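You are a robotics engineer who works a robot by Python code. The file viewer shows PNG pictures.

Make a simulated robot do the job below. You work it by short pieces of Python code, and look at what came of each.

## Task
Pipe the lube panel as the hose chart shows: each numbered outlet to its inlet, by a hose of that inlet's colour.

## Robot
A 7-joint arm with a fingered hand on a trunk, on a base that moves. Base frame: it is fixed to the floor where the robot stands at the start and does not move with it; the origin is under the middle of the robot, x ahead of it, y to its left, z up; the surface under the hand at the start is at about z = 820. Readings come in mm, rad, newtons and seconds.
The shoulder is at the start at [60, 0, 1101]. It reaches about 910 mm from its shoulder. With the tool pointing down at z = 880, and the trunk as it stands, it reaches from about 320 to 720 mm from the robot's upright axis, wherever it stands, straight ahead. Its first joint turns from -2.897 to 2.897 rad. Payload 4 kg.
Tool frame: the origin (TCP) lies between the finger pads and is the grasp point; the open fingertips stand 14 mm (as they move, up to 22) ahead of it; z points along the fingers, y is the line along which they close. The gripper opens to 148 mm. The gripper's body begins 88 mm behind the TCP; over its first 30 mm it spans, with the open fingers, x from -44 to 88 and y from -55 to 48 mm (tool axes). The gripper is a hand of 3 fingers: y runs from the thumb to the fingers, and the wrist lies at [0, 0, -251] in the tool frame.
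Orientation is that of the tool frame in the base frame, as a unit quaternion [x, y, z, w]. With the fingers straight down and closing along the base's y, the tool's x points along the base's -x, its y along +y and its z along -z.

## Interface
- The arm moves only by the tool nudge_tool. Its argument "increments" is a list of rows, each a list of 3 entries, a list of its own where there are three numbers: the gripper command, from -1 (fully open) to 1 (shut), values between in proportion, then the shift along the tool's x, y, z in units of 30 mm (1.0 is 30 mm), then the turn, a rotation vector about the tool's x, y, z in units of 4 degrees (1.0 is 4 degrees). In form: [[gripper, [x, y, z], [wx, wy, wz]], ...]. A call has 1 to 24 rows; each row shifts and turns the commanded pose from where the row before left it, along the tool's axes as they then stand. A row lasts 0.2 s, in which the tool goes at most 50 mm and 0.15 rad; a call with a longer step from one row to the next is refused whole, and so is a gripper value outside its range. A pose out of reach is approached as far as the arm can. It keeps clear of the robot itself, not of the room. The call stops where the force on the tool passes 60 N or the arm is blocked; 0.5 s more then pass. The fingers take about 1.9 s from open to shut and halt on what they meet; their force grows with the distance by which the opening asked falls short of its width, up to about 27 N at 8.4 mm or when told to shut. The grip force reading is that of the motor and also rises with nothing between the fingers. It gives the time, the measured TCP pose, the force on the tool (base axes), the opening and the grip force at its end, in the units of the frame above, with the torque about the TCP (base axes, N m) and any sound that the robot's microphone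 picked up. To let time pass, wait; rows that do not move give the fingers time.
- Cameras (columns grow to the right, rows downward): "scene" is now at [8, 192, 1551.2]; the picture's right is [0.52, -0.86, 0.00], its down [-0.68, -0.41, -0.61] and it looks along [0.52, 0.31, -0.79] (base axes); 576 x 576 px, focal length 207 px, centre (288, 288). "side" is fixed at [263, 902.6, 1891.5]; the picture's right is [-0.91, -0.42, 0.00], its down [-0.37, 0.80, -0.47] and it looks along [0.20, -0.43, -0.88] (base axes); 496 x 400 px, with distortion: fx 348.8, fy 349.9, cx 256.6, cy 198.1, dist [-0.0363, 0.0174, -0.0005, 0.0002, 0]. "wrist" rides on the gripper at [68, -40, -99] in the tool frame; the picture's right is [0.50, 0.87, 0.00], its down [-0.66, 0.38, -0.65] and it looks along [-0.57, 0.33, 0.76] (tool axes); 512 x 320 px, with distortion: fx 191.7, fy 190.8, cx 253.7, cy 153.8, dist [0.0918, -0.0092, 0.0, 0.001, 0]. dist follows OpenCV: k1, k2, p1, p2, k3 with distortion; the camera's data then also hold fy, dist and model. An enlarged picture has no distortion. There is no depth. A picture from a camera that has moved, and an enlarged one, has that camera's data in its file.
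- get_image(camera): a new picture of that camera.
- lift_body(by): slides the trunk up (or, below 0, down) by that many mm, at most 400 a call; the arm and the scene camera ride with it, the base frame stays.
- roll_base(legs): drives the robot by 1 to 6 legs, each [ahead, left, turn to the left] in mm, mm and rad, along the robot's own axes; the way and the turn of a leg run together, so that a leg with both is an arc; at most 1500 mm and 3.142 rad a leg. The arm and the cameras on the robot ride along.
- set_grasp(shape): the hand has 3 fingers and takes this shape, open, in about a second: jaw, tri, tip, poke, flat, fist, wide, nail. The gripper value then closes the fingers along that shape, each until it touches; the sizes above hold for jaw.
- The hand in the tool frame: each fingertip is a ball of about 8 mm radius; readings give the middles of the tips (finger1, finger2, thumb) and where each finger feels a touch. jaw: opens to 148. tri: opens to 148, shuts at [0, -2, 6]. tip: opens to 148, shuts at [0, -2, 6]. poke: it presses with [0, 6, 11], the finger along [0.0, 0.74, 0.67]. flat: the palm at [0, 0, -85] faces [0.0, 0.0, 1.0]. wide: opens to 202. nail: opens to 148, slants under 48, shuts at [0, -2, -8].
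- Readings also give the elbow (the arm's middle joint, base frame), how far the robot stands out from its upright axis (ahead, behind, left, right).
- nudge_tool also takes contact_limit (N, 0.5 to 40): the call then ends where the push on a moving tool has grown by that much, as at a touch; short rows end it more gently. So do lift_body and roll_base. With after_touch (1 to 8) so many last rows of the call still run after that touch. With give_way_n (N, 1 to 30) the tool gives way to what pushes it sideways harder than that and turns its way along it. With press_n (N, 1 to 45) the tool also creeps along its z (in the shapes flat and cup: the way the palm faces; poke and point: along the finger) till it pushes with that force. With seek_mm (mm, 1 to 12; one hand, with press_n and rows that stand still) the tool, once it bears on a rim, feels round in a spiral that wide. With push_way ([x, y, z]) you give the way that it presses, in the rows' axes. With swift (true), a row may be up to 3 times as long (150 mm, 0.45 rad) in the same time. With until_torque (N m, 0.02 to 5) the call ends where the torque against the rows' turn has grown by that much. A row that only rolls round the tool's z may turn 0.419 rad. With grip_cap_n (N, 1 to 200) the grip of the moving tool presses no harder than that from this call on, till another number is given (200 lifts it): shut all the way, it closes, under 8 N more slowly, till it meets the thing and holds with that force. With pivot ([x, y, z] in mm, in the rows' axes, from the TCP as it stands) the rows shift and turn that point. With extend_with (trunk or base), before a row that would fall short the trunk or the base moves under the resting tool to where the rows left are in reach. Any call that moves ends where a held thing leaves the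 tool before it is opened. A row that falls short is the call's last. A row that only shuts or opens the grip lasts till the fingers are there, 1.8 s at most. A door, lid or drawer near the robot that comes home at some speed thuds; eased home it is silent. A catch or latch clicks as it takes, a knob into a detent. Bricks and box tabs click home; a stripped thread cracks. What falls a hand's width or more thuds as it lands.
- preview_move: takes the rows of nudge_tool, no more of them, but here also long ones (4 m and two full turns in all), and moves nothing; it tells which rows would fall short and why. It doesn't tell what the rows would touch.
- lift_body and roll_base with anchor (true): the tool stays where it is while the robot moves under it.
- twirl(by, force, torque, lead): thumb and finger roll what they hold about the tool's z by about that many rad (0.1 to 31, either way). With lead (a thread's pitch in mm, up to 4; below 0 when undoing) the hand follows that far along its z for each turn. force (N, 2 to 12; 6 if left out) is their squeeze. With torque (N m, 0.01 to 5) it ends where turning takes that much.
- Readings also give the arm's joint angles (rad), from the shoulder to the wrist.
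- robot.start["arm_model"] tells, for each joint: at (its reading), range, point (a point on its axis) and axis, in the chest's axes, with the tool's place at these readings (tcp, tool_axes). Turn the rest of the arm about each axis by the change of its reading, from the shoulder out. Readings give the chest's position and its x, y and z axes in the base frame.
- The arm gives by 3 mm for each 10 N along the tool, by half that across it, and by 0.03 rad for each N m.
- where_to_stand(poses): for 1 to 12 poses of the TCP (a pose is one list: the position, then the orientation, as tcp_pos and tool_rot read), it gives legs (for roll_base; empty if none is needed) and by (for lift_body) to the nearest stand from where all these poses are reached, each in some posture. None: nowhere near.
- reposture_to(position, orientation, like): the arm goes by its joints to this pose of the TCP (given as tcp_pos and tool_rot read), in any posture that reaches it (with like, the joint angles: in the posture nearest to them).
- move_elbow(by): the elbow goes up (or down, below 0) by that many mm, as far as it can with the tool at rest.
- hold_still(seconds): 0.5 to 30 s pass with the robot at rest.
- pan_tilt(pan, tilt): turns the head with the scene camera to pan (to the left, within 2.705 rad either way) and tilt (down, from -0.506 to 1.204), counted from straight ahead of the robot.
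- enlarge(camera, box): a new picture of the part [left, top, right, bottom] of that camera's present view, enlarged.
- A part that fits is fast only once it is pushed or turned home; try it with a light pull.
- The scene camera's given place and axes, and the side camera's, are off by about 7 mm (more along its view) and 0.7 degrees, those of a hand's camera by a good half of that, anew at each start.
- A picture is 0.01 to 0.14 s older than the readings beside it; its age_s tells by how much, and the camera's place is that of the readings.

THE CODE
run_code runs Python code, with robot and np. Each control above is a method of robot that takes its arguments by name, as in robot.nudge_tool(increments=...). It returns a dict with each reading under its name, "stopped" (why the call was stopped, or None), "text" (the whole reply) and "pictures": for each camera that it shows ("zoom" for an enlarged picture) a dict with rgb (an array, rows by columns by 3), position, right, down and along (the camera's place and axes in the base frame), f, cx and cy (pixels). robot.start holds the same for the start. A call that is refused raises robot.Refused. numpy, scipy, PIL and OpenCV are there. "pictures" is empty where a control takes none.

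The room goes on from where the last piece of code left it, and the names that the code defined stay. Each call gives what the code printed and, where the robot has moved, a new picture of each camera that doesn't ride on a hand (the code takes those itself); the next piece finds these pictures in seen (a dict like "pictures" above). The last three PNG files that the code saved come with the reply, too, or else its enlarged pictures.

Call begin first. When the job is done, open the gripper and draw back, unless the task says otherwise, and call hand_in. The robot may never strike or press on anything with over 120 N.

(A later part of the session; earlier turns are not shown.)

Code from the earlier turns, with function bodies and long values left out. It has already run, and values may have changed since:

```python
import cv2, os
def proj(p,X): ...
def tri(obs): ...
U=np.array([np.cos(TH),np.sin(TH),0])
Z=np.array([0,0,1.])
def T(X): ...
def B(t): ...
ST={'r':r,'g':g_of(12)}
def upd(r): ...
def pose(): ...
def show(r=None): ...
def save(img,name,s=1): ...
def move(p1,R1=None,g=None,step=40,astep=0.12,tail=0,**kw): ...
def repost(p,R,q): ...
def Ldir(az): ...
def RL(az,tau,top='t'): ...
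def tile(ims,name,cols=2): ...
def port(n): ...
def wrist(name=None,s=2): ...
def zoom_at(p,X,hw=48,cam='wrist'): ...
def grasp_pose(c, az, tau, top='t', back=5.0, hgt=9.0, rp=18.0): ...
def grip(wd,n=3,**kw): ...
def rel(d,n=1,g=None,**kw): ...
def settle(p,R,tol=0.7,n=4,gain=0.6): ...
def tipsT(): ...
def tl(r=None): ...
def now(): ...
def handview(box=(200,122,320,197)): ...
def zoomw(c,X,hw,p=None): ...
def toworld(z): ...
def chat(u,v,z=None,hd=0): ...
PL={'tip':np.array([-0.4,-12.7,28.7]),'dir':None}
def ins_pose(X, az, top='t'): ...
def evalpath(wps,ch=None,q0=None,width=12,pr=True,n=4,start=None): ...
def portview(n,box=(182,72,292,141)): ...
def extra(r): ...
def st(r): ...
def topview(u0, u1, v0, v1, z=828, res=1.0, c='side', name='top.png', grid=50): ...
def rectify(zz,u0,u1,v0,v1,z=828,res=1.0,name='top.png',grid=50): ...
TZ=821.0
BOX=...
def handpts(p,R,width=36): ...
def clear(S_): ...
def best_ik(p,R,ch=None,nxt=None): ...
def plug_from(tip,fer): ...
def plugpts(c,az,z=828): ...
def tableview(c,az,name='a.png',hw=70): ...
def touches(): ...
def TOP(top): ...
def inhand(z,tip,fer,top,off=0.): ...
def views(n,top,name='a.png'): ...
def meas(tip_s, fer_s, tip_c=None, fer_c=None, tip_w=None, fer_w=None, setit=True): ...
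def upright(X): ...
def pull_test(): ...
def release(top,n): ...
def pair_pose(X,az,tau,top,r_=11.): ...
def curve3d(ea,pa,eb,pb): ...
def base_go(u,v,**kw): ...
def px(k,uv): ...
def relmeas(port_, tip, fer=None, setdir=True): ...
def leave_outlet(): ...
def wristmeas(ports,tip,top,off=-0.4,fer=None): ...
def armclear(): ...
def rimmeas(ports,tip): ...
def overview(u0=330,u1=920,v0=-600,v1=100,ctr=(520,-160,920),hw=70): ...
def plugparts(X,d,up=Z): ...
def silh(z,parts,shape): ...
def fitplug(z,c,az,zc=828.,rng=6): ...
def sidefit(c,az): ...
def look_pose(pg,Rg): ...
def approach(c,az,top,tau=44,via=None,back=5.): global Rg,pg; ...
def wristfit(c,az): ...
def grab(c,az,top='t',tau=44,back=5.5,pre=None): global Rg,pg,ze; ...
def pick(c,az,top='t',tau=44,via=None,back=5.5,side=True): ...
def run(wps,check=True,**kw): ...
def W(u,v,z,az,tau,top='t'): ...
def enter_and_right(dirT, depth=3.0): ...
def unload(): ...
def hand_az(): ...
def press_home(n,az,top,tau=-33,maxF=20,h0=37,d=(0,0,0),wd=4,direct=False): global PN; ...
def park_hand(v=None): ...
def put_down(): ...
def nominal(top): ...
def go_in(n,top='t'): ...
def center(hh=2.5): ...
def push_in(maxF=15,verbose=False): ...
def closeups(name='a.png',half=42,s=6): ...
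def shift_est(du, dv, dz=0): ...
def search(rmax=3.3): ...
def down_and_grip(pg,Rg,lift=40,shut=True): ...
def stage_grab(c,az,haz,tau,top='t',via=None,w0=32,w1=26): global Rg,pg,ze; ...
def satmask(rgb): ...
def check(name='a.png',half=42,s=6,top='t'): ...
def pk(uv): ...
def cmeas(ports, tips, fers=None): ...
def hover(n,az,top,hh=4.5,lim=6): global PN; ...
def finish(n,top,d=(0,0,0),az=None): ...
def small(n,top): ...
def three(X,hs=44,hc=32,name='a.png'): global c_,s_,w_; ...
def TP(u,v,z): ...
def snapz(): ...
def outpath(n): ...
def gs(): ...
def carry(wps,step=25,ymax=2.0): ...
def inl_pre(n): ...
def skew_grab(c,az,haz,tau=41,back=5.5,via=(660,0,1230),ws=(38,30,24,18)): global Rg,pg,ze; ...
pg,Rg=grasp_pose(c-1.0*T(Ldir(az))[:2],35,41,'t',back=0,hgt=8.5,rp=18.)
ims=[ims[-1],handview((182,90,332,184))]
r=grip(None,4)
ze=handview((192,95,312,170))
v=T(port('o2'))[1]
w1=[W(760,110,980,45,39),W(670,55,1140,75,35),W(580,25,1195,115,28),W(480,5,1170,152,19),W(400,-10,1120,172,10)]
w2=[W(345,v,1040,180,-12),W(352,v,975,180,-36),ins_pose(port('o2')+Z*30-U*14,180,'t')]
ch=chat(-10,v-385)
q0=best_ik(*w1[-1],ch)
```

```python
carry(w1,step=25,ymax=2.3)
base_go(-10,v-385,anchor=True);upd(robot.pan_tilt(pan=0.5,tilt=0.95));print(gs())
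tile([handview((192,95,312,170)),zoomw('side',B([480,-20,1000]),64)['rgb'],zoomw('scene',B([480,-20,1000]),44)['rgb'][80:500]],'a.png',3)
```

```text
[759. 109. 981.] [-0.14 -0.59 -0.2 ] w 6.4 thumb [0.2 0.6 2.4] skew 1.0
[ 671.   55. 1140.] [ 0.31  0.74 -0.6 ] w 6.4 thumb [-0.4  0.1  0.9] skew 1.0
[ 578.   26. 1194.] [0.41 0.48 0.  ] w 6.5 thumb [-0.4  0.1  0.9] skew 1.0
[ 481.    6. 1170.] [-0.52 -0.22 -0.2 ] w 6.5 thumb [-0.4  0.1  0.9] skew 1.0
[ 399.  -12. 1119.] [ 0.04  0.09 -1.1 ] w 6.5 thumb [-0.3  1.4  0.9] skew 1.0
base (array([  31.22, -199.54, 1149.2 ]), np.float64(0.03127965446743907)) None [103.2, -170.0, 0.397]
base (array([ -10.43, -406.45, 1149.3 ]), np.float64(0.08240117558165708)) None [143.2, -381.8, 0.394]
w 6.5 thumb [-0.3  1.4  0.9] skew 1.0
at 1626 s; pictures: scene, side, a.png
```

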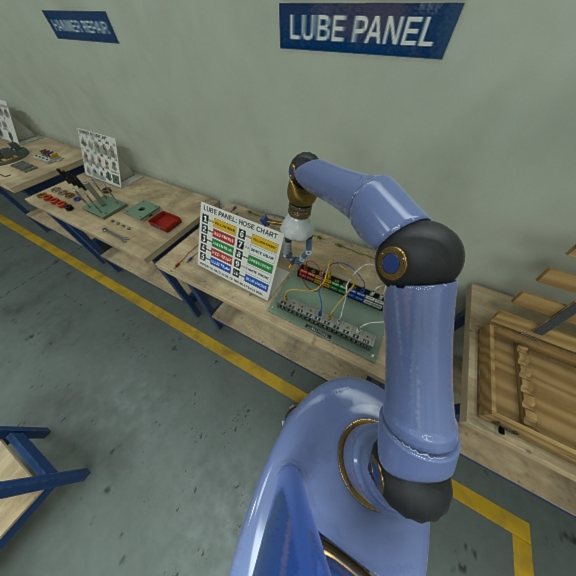

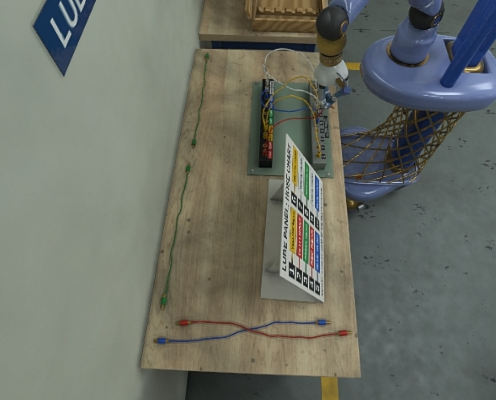

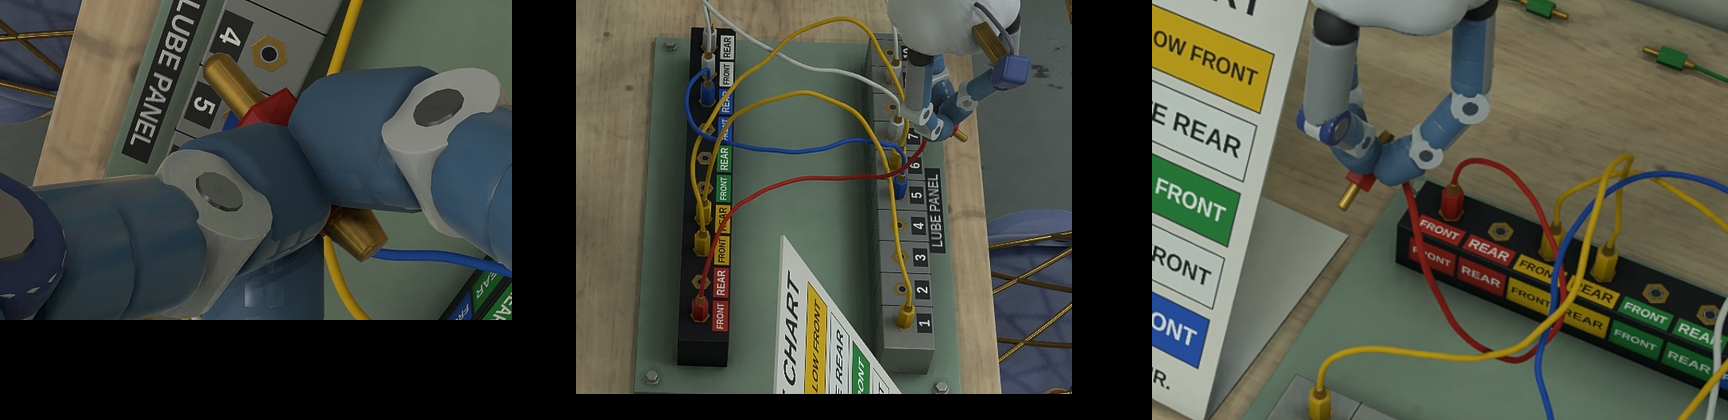

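```python
wps=[W(330,-20,1085,180,22),W(250,-25,1065,185,30),W(190,-28,1055,186,33)]
evalpath(wps+[W(150,-32,1062,186,33)],width=0)
carry(wps,step=15,ymax=2.6);ims=[handview((192,95,342,189))]
d=pose()[0]-(port('i1')+Z*30);d/=np.linalg.norm(d)
for i in range(12):
    r=rel(d*5,1);f=-np.array(r['ft_force'])@d;print('%.0f:%.1f'%(np.linalg.norm(pose()[0]-port('i1')-Z*30),f),end=' ')
    if f>1.3: break
ims.append(handview((192,95,342,189)));rel(-d*12,1);print(gs());ims.append(handview((192,95,342,189)))
tile(ims,'a.png',3)
```

```text
[ 330.  -20. 1085.] [-0.8   0.61  0.    1.34  0.27  1.47  0.74] m 0.54 e 0.1 {}
[ 250.  -25. 1065.] [-0.88  0.57  0.    1.53  0.37  1.44  0.67] m 0.55 e 0.1 {}
[ 190.  -28. 1055.] [-0.96  0.51  0.    1.69  0.43  1.37  0.67] m 0.59 e 0.1 {}
[ 150.  -32. 1062.] [-1.02  0.44 -0.    1.79  0.46  1.32  0.71] m 0.65 e 0.0 {}
[ 328.  -21. 1085.] [ 0.25  0.87 -0.1 ] w 6.9 thumb [-0.3  1.4  0.9] skew 1.0
[ 252.  -24. 1065.] [-0.27 -1.19  0.7 ] w 6.9 thumb [-0.3  1.4  0.9] skew 1.0
[ 191.  -30. 1055.] [-0.68 -1.12 -0.9 ] w 6.9 thumb [-0.3  1.4  0.9] skew 1.0
428:0.3 435:-0.2 439:0.4 444:0.2 448:0.5 453:2.1 w 7.0 thumb [-0.3  1.4  0.9] skew 1.0
at 1635 s; pictures: scene, side, a.png
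```

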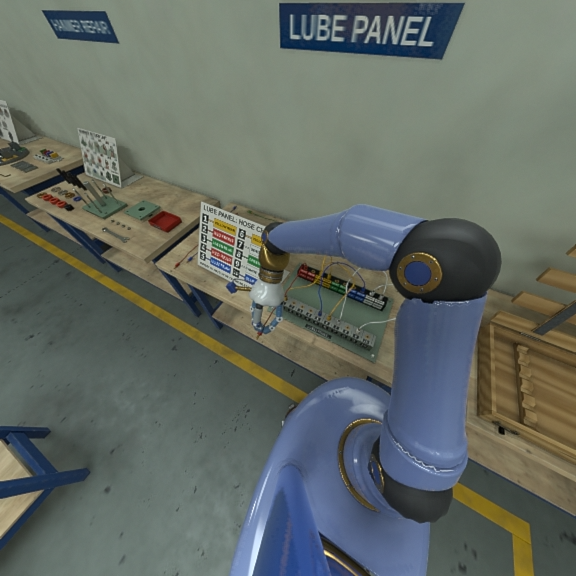

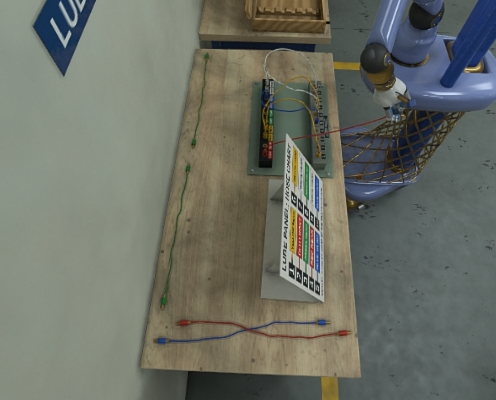

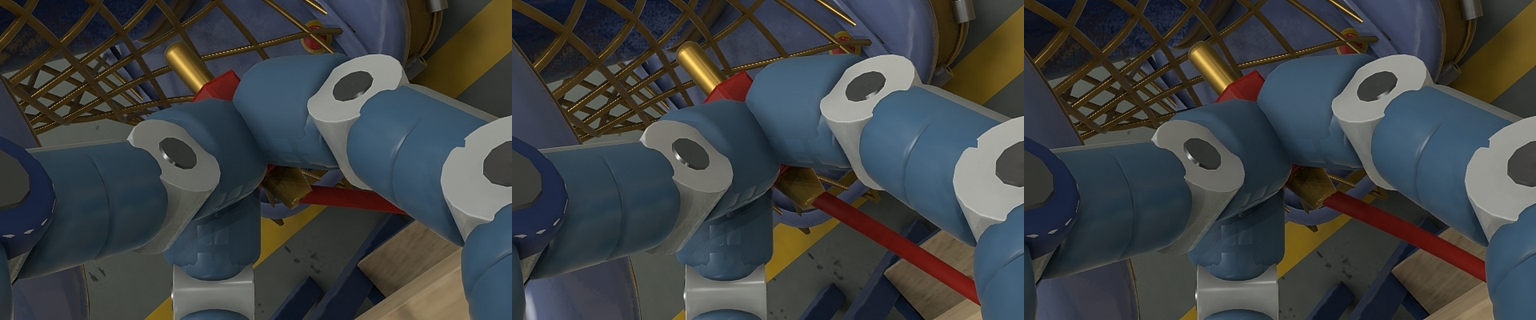

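```python
p=T(pose()[0]);print(p)
wps=[W(p[0],p[1],p[2],186,48),W(p[0],p[1],p[2],186,64)]
evalpath(wps,width=0)
def lookh():
    return [handview((192,95,372,208)),zoomw('side',pose()[0]+U*40,22)['rgb'][30:350]]
carry(wps,step=15,ymax=2.6);ims=lookh()
carry([W(p[0]+30,p[1],p[2],186,30)],step=15,ymax=2.6);ims+=lookh()
tile(ims,'a.png',2)
```

```text
[ 172.27  -31.2  1060.9 ]
[ 172.  -31. 1061.] [-0.91  0.62 -0.    1.62  0.56  1.56  0.6 ] m 0.45 e 0.1 {}
[ 172.  -31. 1061.] [-0.85  0.79  0.    1.52  0.67  1.76  0.54] m 0.24 e 0.1 {}
[ 173.  -31. 1060.] [-0.25 -0.33  0.3 ] w 6.9 thumb [-0.3  1.4  0.9] skew 1.0
[ 173.  -32. 1060.] [-0.02  0.22  0.  ] w 7.0 thumb [-0.3  1.4  0.9] skew 1.0
[ 203.  -31. 1062.] [ 0.29  0.96 -0.5 ] w 6.9 thumb [ 0.   1.7 -0.4] skew 1.0
at 1639 s; pictures: scene, side, a.png
```

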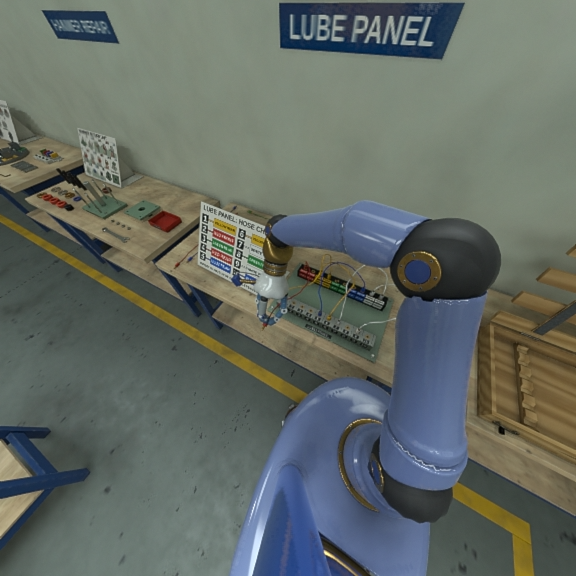

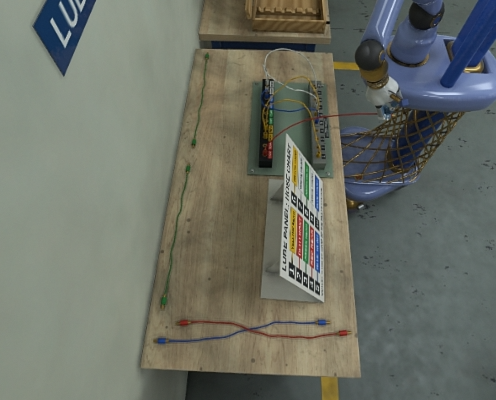

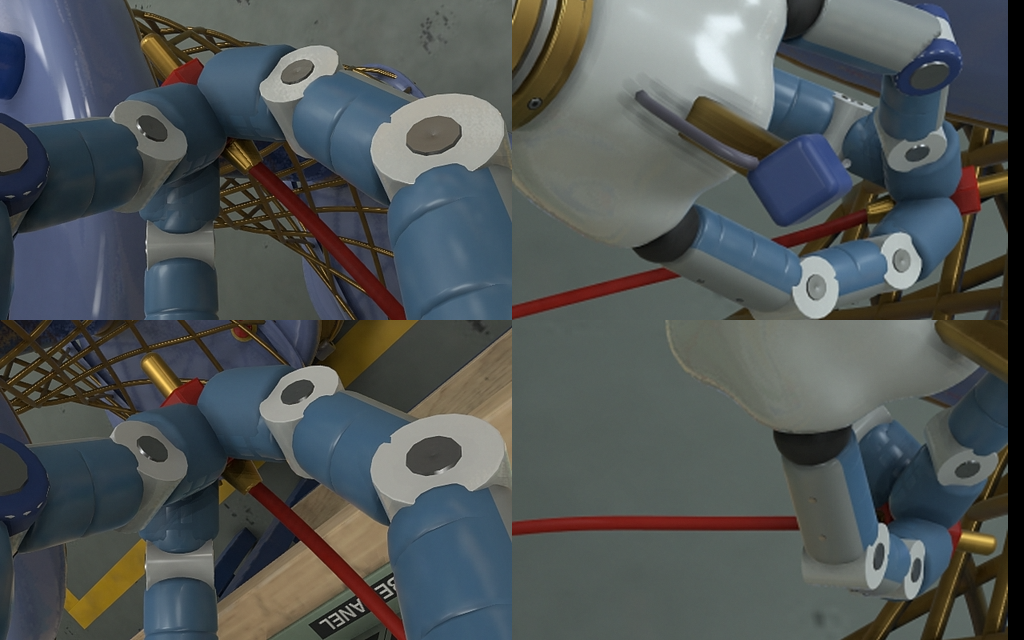

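```python
ze=handview((192,95,312,170));save(ze['rgb'],'b.png')
carry([W(255,-26,1050,184,8),W(315,v,1010,181,-18),W(350,v,965,180,-36),ins_pose(port('o2')+Z*28-U*14,180,'t')],step=18,ymax=3.0)
hover('o2',180,'t');print(gs())
```

```text
[ 255.  -25. 1050.] [-0.16  0.39  0.2 ] w 6.9 thumb [ 0.   1.7 -0.4] skew 2.0
[ 315.  -23. 1012.] [-0.39  0.38  0.2 ] w 6.9 thumb [ 0.   2.6 -0.6] skew 2.7
[350. -23. 966.] [-0.2 -1.   0.4] w 6.9 thumb [ 0.   2.6 -0.6] skew 2.1
STOP stopped in row 3: the held thing left the tool; the commanded pose is now the measured one
[367. -20. 929.] [ 0.2 -0.3  0.2] w 4.9 thumb [-0.6  1.2  1.3] skew 4.5
Traceback (most recent call last):
  File "code178", line 2, in <module>
    carry([W(255,-26,1050,184,8),W(315,v,1010,181,-18),W(350,v,965,180,-36),ins_pose(port('o2')+Z*28-U*14,180,'t')],step=18,ymax=3.0)
    ~~~~~^^^^^^^^^^^^^^^^^^^^^^^^^^^^^^^^^^^^^^^^^^^^^^^^^^^^^^^^^^^^^^^^^^^^^^^^^^^^^^^^^^^^^^^^^^^^^^^^^^^^^^^^^^^^^^^^^^^^^^^^^^^^
  File "code151", line 9, in carry
    if r['stopped'] or np.linalg.norm(e_[0])>12 or np.linalg.norm(r['ft_force'])>4: raise RuntimeError('off path')
                                                                                    ^^^^^^^^^^^^^^^^^^^^^^^^^^^^^^
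RuntimeError: off path
at 1645 s; pictures: scene, side, b.png
```

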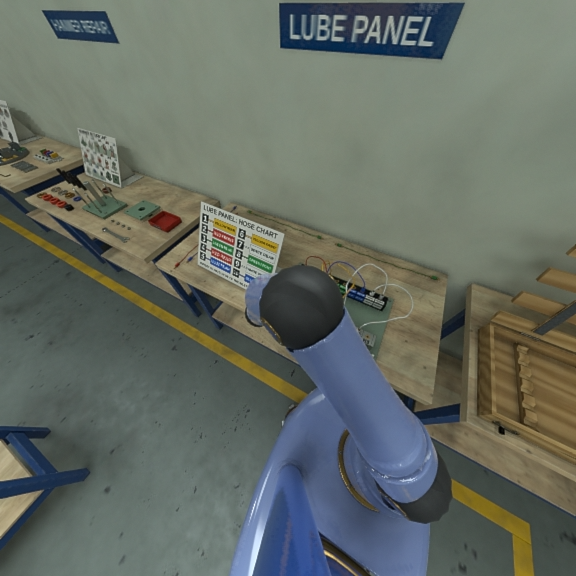

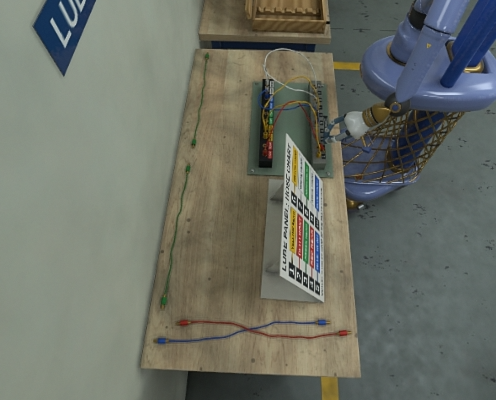

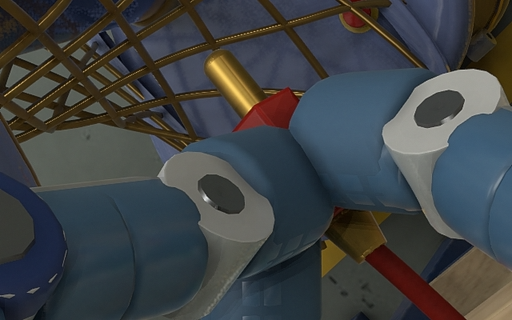

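```python
print(ST['r']['text'][-330:]);now();tl();print(gs())
tile([wrist(),handview((172,75,352,188)),zoomw('side',B([390,-22,890]),30)['rgb']],'a.png',3)
```

```text
]
robot x, y, heading: [143.2, -381.7, 0.394]
stands out: [398.0, 323.0, 481.0, 291.0]
chest position: [145.8, -379.6, 1149.0]
chest axes: [[0.9233, 0.384, 0.0], [-0.384, 0.9233, -0.0001], [0.0, 0.0001, 1.0]]
head pan, tilt: [0.499, 0.948]
stopped in row 3: the held thing left the tool; the commanded pose is now the measured one
  tips [[10.4, 4.7, 8.0], [-10.0, 2.7, 8.8], [0.0, -1.7, 5.7]] touch None []
w 0.1 thumb [ 0.  -1.7  5.7] skew 2.0
at 1646 s; pictures: scene, side, a.png
```

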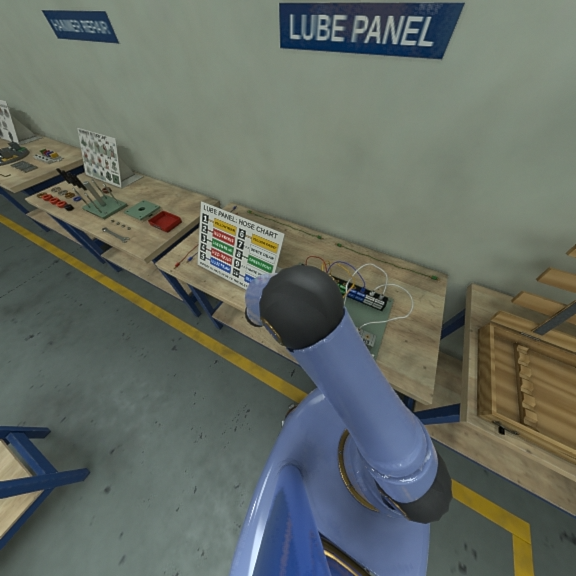

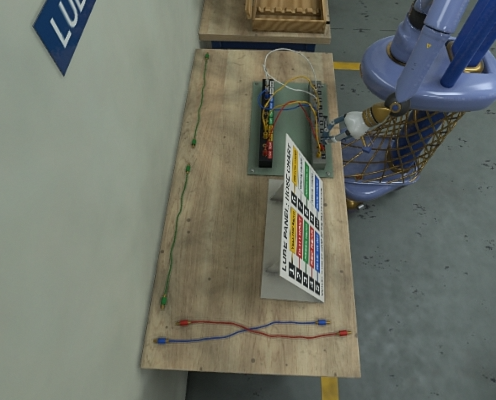

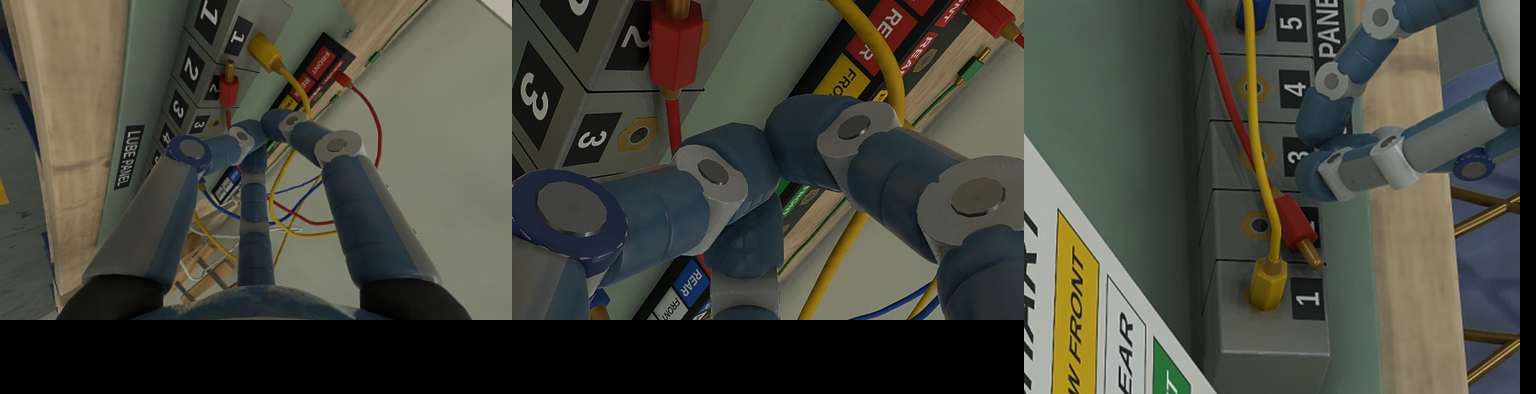

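```python
grip(14,1);rel(-U*40+Z*25,3);leave_outlet();park_hand();base_go(10,-230);upd(robot.pan_tilt(pan=0.3,tilt=1.0));now()
e1=zoomw('scene',B([470,-60,920]),40);e2=zoomw('side',B([480,-80,930]),48)
z1=zoomw('scene',B([385,-22,875]),14);z2=zoomw('side',B([385,-22,875]),14)
tile([e1,e2['rgb']],'a.png');tile([z1,z2['rgb']],'b.png')
```

```text
base (array([   9.49, -233.18, 1148.7 ]), np.float64(-0.00486527848374492)) None [98.8, -208.9, 0.39]
at 1656 s; pictures: scene, side, a.png, b.png
```

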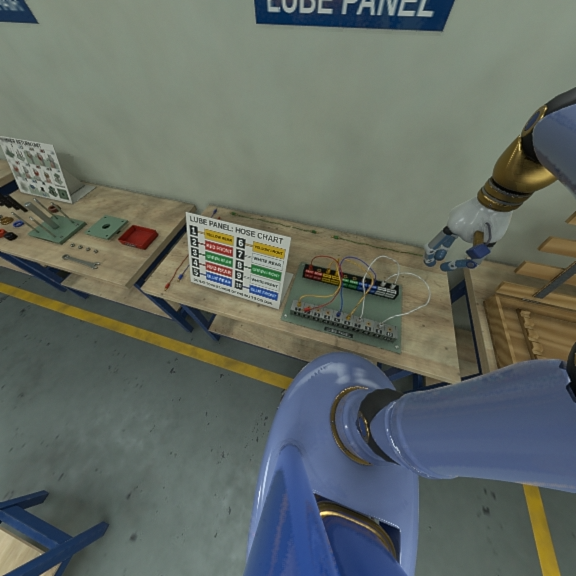

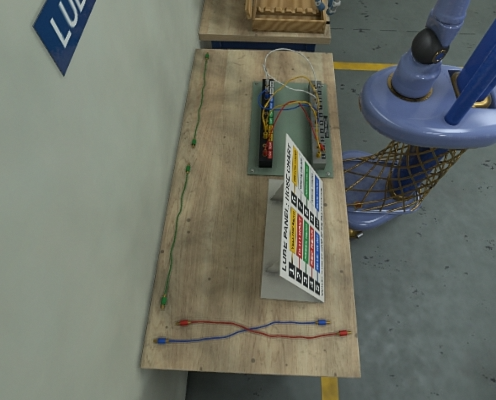

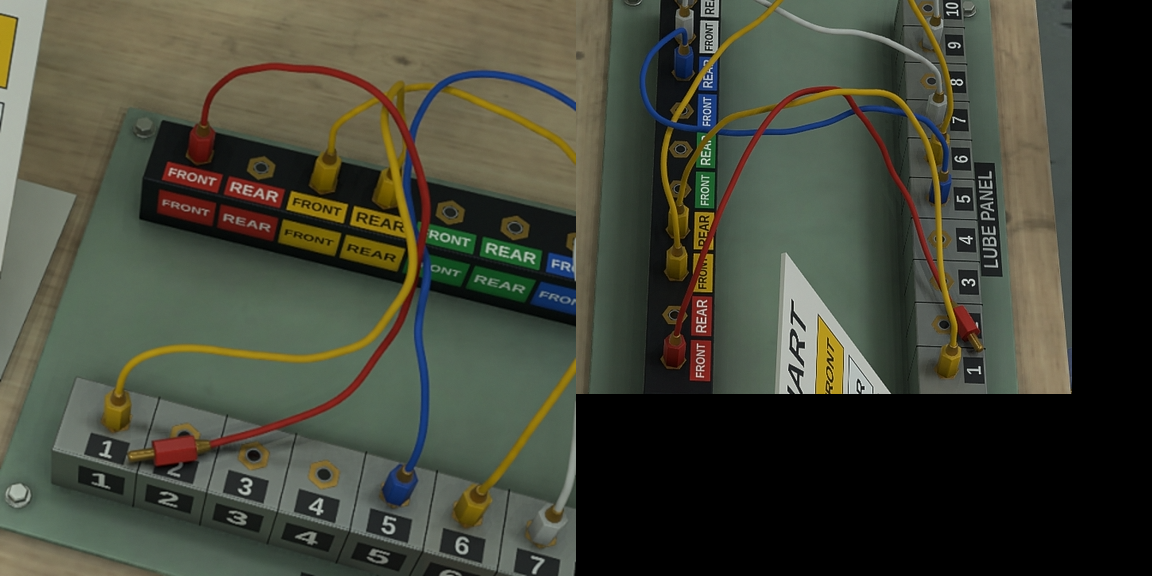

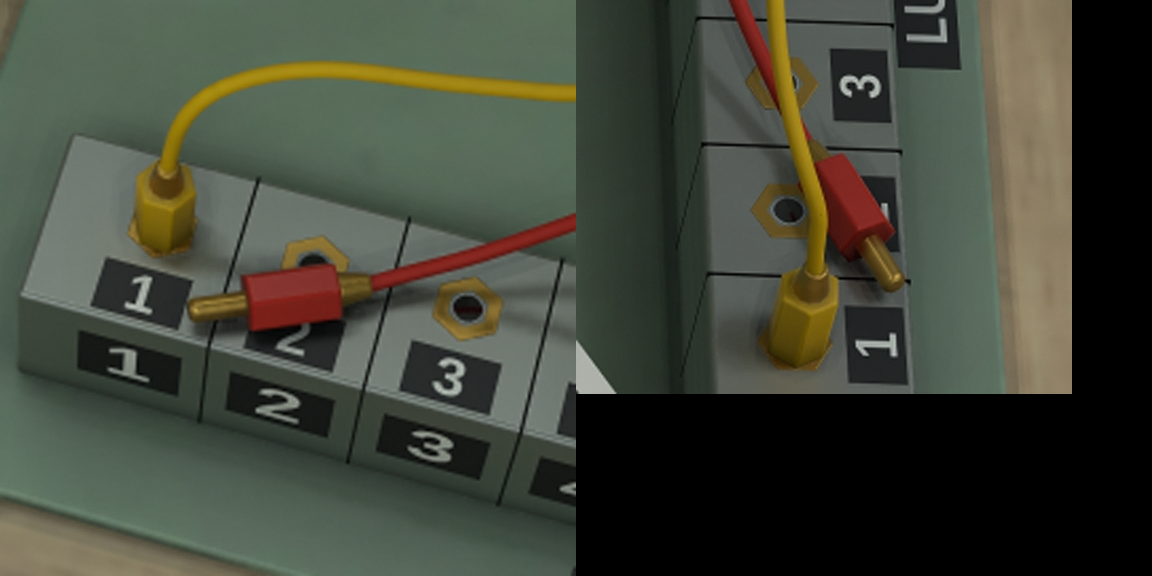

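```python
tp,e=tri([(z1,(190,311)),(z2,(897-576,287))]);fe,e_=tri([(z1,(372,285)),(z2,(814-576,139))]);print(T(tp),e,T(fe),e_,np.linalg.norm(tp-fe))
print('o2',T(tri([(z1,(316,266)),(z2,(788-576,210))])[0]),'o3',T(tri([(z1,(468,308)),(z2,(785-576,82))])[0]))
print('corner',T(tri([(z1,(208,348)),(z2,(911-576,282))])[0]))
print('yellow');curve3d(e1,[(122,380),(140,355),(180,347),(240,354),(300,358),(350,348),(390,315),(410,270),(408,220),(395,160),(388,110)],e2,[(376,345),(374,315),(366,280),(362,230),(358,180),(345,130),(325,100),(295,91),(250,94),(200,103),(150,120),(120,150),(105,190)])
print('red');curve3d(e1,[(215,444),(270,426),(330,402),(370,368),(400,320),(420,260),(427,200),(410,140),(375,95),(330,72),(270,66),(225,78)],e2,[(378,305),(360,255),(345,215),(315,165),(292,122),(272,95),(250,88),(220,97),(190,130),(160,185),(135,240),(112,295),(101,330)])
print(BOX)
```

```text
[370.01   2.34 877.55] [1.17, 1.17] [388.36 -37.75 880.37] [1.0, 1.0] 44.18052749380017
o2 [393.83 -23.23 871.55] o3 [393.33 -60.97 872.13]
corner [365.19  -3.91 870.89]
yellow
(122, 380) [[396.0, 14.0, 912.0]]
(140, 355) [[401.0, 7.0, 933.0]]
(180, 347) [[406.0, -12.0, 943.0]]
(240, 354) [[408.0, -42.0, 948.0]]
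(300, 358) [[410.0, -71.0, 954.0]]
(350, 348) [[416.0, -93.0, 966.0]]
(390, 315) [[428.0, -107.0, 985.0]]
(410, 270) [[444.0, -110.0, 1002.0]]
(408, 220) [[462.0, -103.0, 1015.0]]
(395, 160) [[488.0, -90.0, 1024.0], [582.0, -98.0, 914.0]]
(388, 110) [[517.0, -82.0, 1026.0], [577.0, -85.0, 958.0]]
red
(215, 444) [[389.0, -40.0, 882.0]]
(270, 426) [[401.0, -66.0, 896.0]]
(330, 402) [[415.0, -92.0, 911.0]]
(370, 368) [[431.0, -107.0, 928.0]]
(400, 320) [[448.0, -115.0, 954.0], [569.0, -131.0, 774.0]]
(420, 260) [[465.0, -115.0, 984.0], [547.0, -126.0, 872.0]]
(427, 200) [[484.0, -111.0, 1006.0], [528.0, -116.0, 951.0]]
(410, 140) [[509.0, -95.0, 1017.0]]
(375, 95) [[511.0, -73.0, 1041.0]]
(330, 72) [[491.0, -50.0, 1071.0], [532.0, -50.0, 1026.0]]
(270, 66) [[477.0, -24.0, 1082.0], [551.0, -19.0, 1001.0]]
(225, 78) [[466.0, -6.0, 1079.0], [567.0, 5.0, 965.0]]
{'table': ([290, -585, 700], [915, 720, 821.0]), 'wall': ([910, -2000, 0], [1500, 2000, 3000]), 'oblock': ([365, -355, 800], [415, 46, 871.2]), 'iblock': ([556, -355, 800], [606, 46, 871.2]), 'plate': ([333, -386, 800], [645, 77, 827.5]), 'chartfoot': ([370, 88, 800], [585, 525, 825])}
at 1656 s; pictures: none, as the robot has not moved
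```

```python
base_go(-10,-400);upd(robot.pan_tilt(pan=0.5,tilt=0.95))
c=np.array([380.4,-20.4]);az=114.6;haz=107;tau=40
def blockpose(c,az,haz,tau,back=5.0):
    pg,Rg=grasp_pose(np.array(c)-back*T(Ldir(az))[:2],haz,tau,'t',back=0,hgt=8.5);return pg+Z*(870.8-TZ),Rg
pg,Rg=blockpose(c,az,haz,tau)
ph=pg-U*110+Z*230;qg=best_ik(ph,Rg);print(qg)
evalpath([(pg-U*95+Z*26,Rg),(pg+Z*26,Rg),(pg,Rg),(pg+Z*30,Rg),W(360,-25,935,140,10),W(362,-22,935,165,-25),ins_pose(port('o2')+Z*22-U*12,175,'t')],None,qg,24,start=(ph,Rg))
```

```text
base (array([ -10.53, -405.11, 1149.5 ]), np.float64(-0.09742559297451983)) None [145.6, -374.9, 0.388]
[-0.69  0.12  0.02  2.11  0.91  0.84  1.37]
[287. -22. 916.] [-0.68  0.62  0.    2.19  1.54  0.64  0.53] m 0.36 e 0.1 {}
[382. -22. 916.] [-0.55  0.74 -0.    1.89  1.21  0.73  0.78] m 0.44 e 0.1 {}
[382. -22. 890.] [-0.55  0.81  0.    1.88  1.27  0.71  0.71] m 0.68 e 0.1 {'h_oblock': -1, 'h_plugs': 9}
[382. -22. 920.] [-0.55  0.73 -0.    1.89  1.2   0.73  0.8 ] m 0.67 e 0.1 {'h_oblock': 7, 'h_plugs': 10}
[360. -25. 935.] [-0.8   0.68 -0.01  1.69  0.25  0.8   1.32] m 0.73 e 0.1 {}
[362. -22. 935.] [-1.11  0.65 -0.01  1.82 -0.69  0.69  1.91] m 0.74 e 0.1 {}
[370. -21. 923.] [-1.22  0.72 -0.    1.96 -1.35  0.76  2.48] m 0.53 e 0.1 {}
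at 1659 s; pictures: scene, side
```

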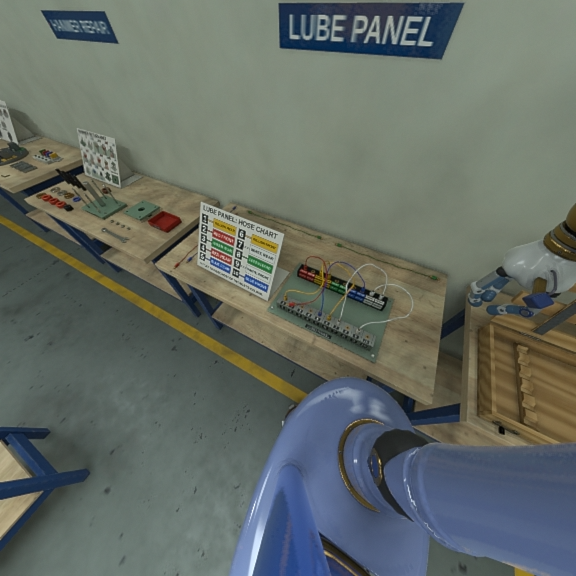

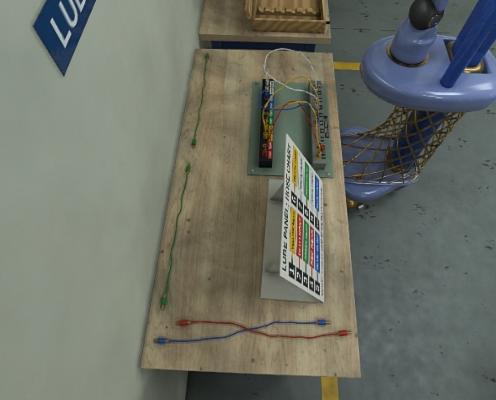

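```python
grip(28,1);repost(ph,Rg,qg);move(pg-U*95+Z*26,Rg,step=25);r=move(pg-U*30+Z*26,Rg,step=10);r=move(pg+Z*25,Rg,step=6,contact_limit=4);now();show()
w=wrist();z=zoom_at(w,B([c[0],c[1],879]),56);c2,az2,qual,im=fitplug(z,c,az,zc=879.);print(c2,az2,qual)
tile([im,w,zoomw('side',B([400,-50,910]),32)['rgb']],'a.png',3)
```

```text
t 1669.0 T [382.36 -22.32 914.6 ] F(T) [-0.41 -0.48 -0.2 ] w 27.5 ff 0.0 stop None q [-0.511, 0.747, 0.037, 1.894, 1.203, 0.714, 0.777]
[376.13 -17.02] 125.45702531938119 -0.26383392315974474
at 1670 s; pictures: scene, side, a.png
```

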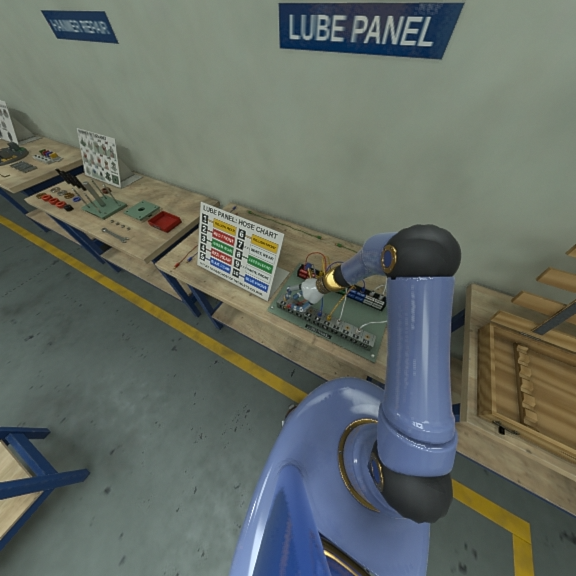

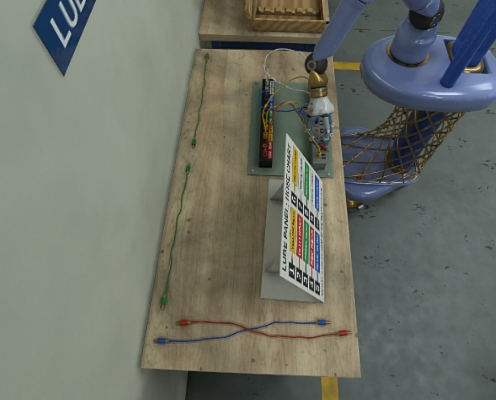

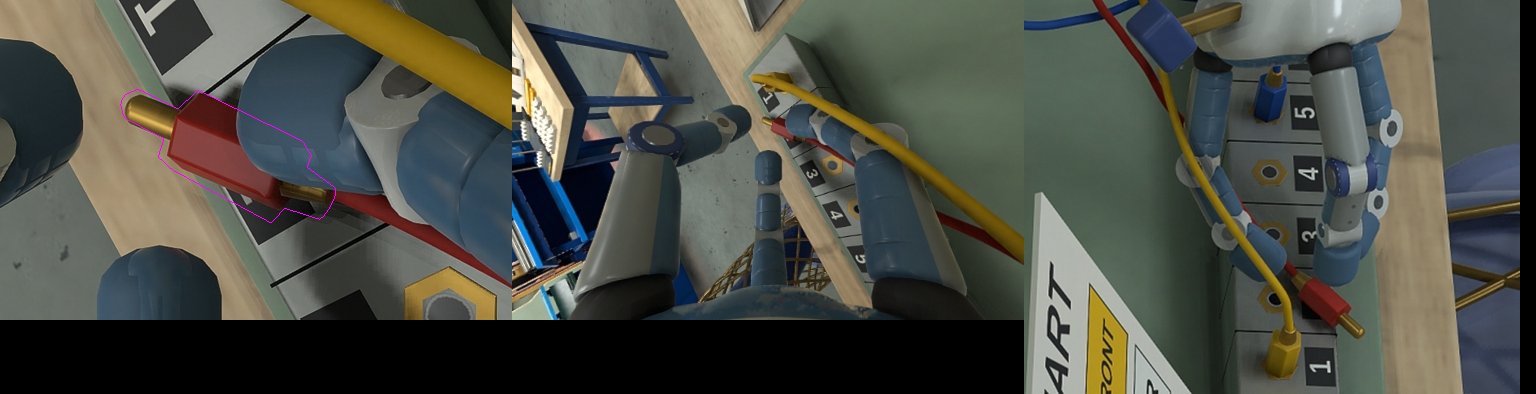

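```python
s_=zoomw('side',B([400,-50,910]),32)
tp,e=tri([(z,(127,108)),(s_,(336,335))]);fe,e_=tri([(z,(335,203)),(s_,(266,270))]);print(T(tp),e,T(fe),e_,np.linalg.norm(tp-fe))
d=T(tp-fe);d/=np.linalg.norm(d);az=np.degrees(np.arctan2(d[1],d[0]));c=(T(tp)-25*d);print(c,az);c=c[:2]
pg,Rg=blockpose(c,az,116,40,back=3.5)
r=move(pg+Z*20,Rg,step=5,astep=.04);print(settle(pg+Z*13,Rg,tol=.8));now();show()
z=toworld(handview((182,90,332,184)));s_=zoomw('side',B([385,-25,890]),16);tile([z,s_['rgb']],'a.png')
```

```text
[357.09   2.1  876.61] [2.1, 2.1] [387.77 -33.47 878.89] [0.71, 0.71] 47.029258382880535
[373.4  -16.81 877.82] 130.77584270192614
(array([ 0.2,  0.1, -0.6]), np.float64(0.3))
t 1674.4 T [374.61 -16.73 902.2 ] F(T) [0.47 0.35 0.3 ] w 27.5 ff 0.0 stop None q [-0.539, 0.81, 0.021, 1.796, 1.068, 0.798, 0.785]
at 1674 s; pictures: scene, side, a.png
```

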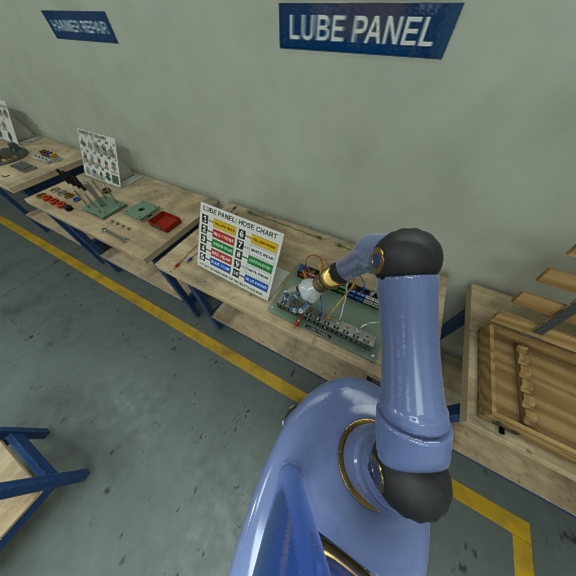

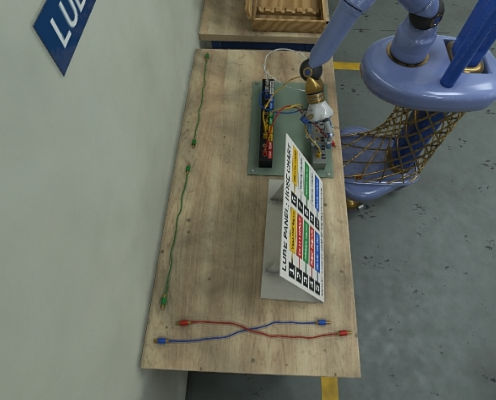

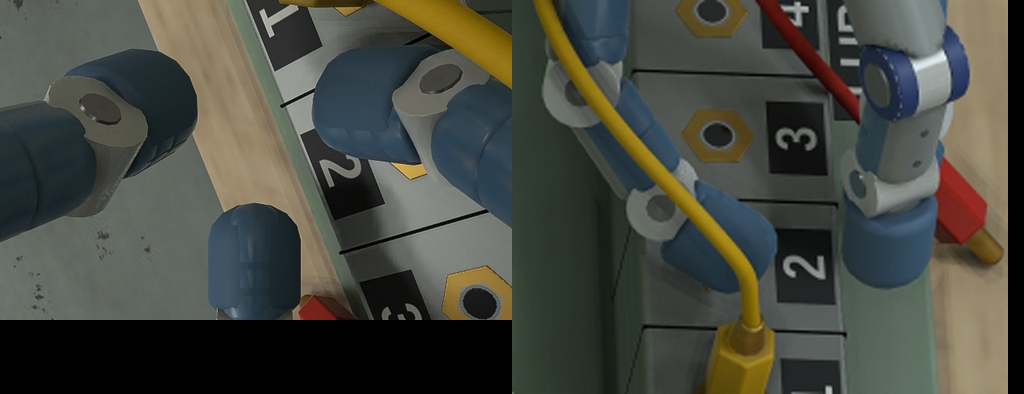

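```python
print(ST['r']['text'][-120:])
move(pg+Z*45-U*10,Rg,step=10);move(pg+Z*110-U*90,Rg,step=20);move(B([330,-330,1180]),RL(140,10),step=35);now()
e1=zoomw('scene',B([430,-70,900]),44);e2=zoomw('side',B([430,-80,900]),52)
tile([e1,e2['rgb']],'a.png');im,_=topview(270,430,-160,60,z=828,res=0.4,name='b.png',grid=20)
```

```text
]
chest axes: [[0.9245, 0.3811, -0.0001], [-0.3811, 0.9245, -0.0001], [0.0, 0.0002, 1.0]]
head pan, tilt: [0.501, 0.948]
at 1681 s; pictures: scene, side, a.png, b.png
```

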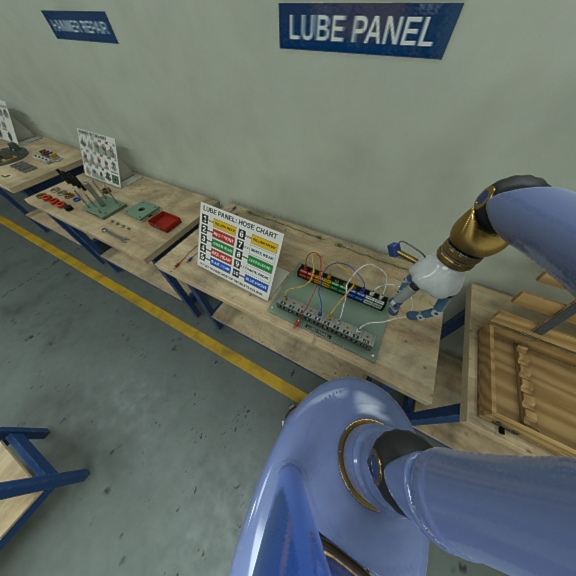

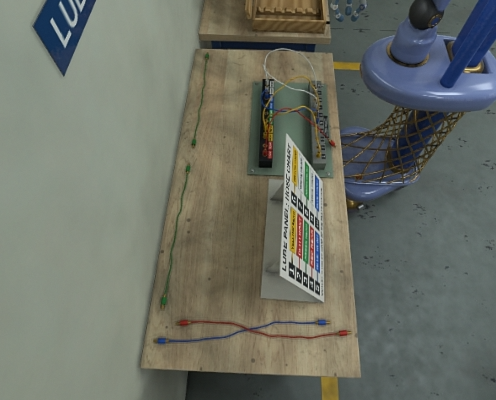

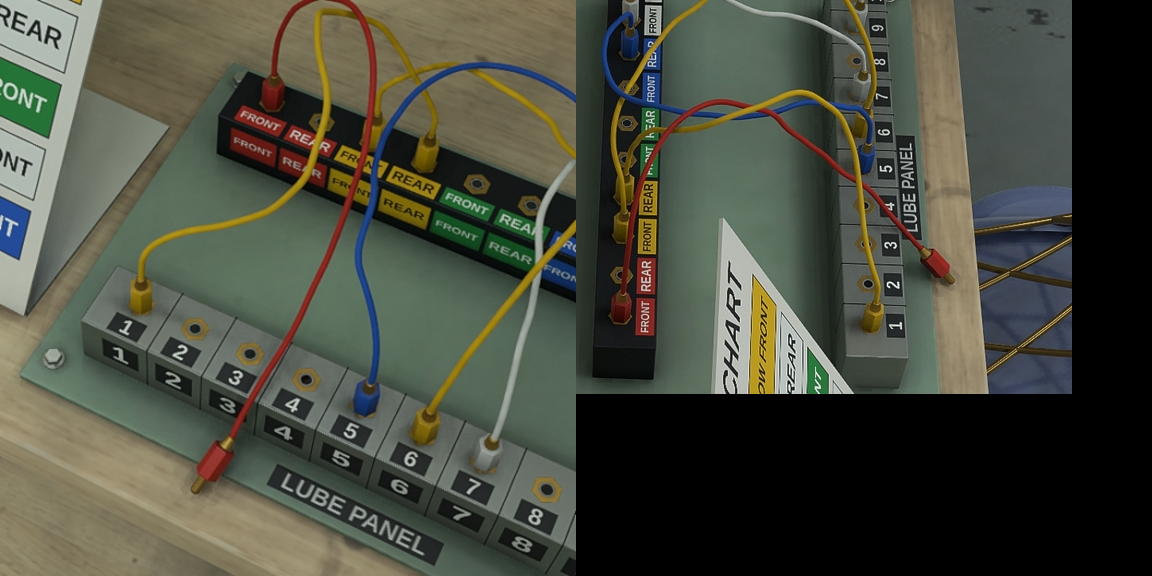

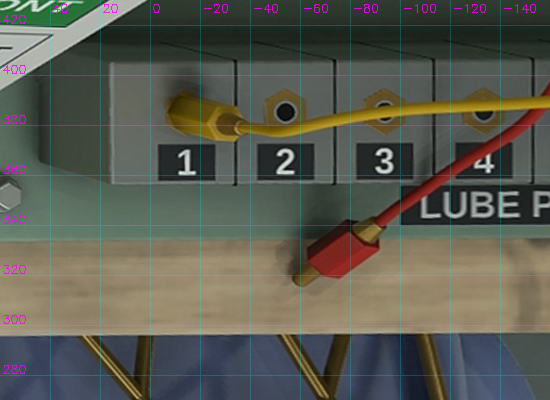

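```python
X=tri([(e1,(214,462)),(e2,(360,265))])[0];print(T(X))
z1=zoomw('scene',X,9);z2=zoomw('side',X,10);tile([z1,z2['rgb']],'a.png')
```

```text
[333.03 -68.21 838.6 ]
at 1681 s; pictures: a.png
```

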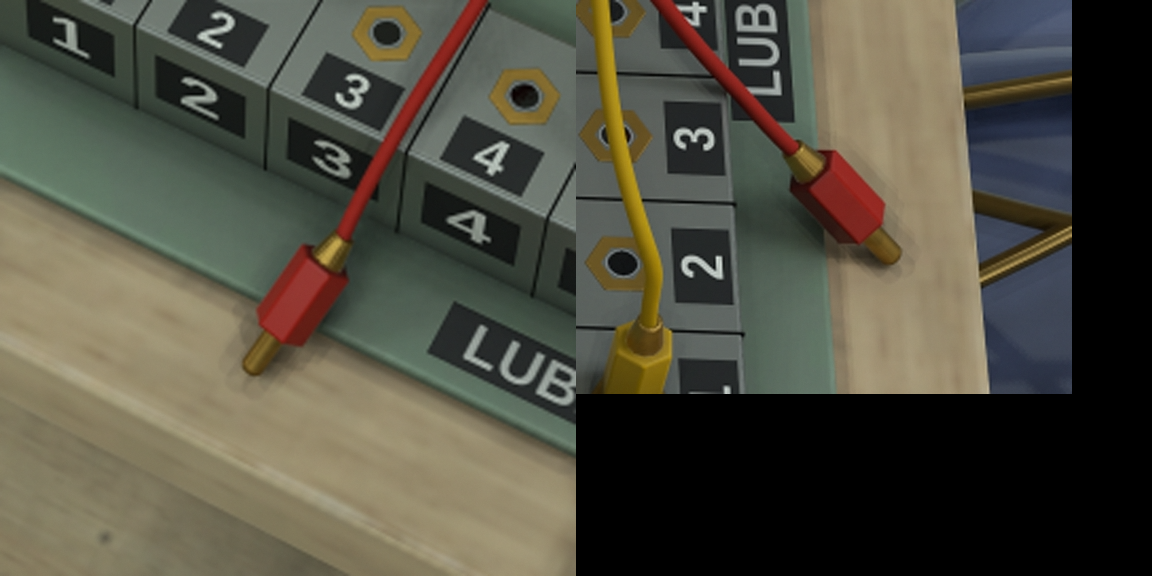

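```python
tp,e=tri([(z1,(251,368)),(z2,(317,257))]);fe,e_=tri([(z1,(341,240)),(z2,(219,150))]);print(T(tp),e,T(fe),e_,np.linalg.norm(tp-fe))
def airpose(tp,fe,ang,nrm=9.,back=5.5,daz=0):
    d=(tp-fe)/np.linalg.norm(tp-fe);cen=(tp+fe)/2-d*3;t=T(d);az=np.degrees(np.arctan2(t[1],t[0]));pit=np.degrees(np.arcsin(-t[2]))
    R=RL(az+daz,ang-pit);a=np.radians(ang);ax=np.array([0,-np.cos(a),np.sin(a)]);nn=np.array([0,np.sin(a),np.cos(a)]);pr=np.array([0,9,6.])
    cl=pr+ax*back+nn*(nrm-10.3);print('az %.1f pitch %.1f'%(az,pit),'centre',T(cen),'in tool',cl)
    return cen-R@cl,R
for ang in(41,36):
    pg,Rg=airpose(tp,fe,ang);ph=pg-U*30+Z*260;qg=best_ik(ph,Rg);evalpath([(pg-U*40+Z*60,Rg),(pg,Rg)],None,qg,25,start=(ph,Rg))
```

```text
[317.12 -63.56 822.85] [1.08, 1.08] [346.25 -73.09 852.18] [0.75, 0.75] 42.42253971963638
az 161.9 pitch 43.7 centre [333.74 -69.   839.59] in tool [0.   4.   8.63]
[290. -68. 908.] [-0.98  0.56 -0.    2.03 -0.09  0.54  1.37] m 0.54 e 0.1 {}
[330. -68. 848.] [-0.91  0.75 -0.    1.92 -0.1   0.45  1.31] m 0.56 e 0.1 {'h_oblock': -4, 'h_table': 12, 'h_plate': 7}
az 161.9 pitch 43.7 centre [333.74 -69.   839.59] in tool [0.   3.79 8.18]
[289. -67. 907.] [-1.04  0.56 -0.    2.05 -0.26  0.52  1.58] m 0.52 e 0.1 {}
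[329. -67. 847.] [-0.96  0.75 -0.    1.95 -0.32  0.42  1.56] m 0.54 e 0.1 {'h_oblock': -1, 'h_table': 9, 'h_plate': 7}
at 1681 s; pictures: none, as the robot has not moved
```

```python
pg,Rg=airpose(tp,fe,38,daz=4);ph=pg-U*30+Z*260;qg=best_ik(ph,Rg)
grip(27,1);repost(ph,Rg,qg);move(pg-U*25+Z*70,Rg,step=25);pl=pg-Rg@np.array([-.54,.32,.78])*30;move(pl,Rg,step=10);print(settle(pl,Rg,tol=.8));now()
z=toworld(handview((192,95,312,170)));s_=zoomw('side',(tp+fe)/2,10)
im=z['rgb'].copy()
for uv in proj(z,[tp,fe]): cv2.circle(im,tuple(uv.round().astype(int).tolist()),3,(255,0,255),1)
print(proj(z,[tp,fe]));tile([im,s_['rgb']],'a.png')
```

```text
az 161.9 pitch 43.7 centre [333.74 -69.   839.59] in tool [0.   3.87 8.36]
(array([-1.7,  0.5, -0. ]), np.float64(0.1))
[[220.06  96.69]
 [361.7  250.25]]
at 1688 s; pictures: scene, side, a.png
```

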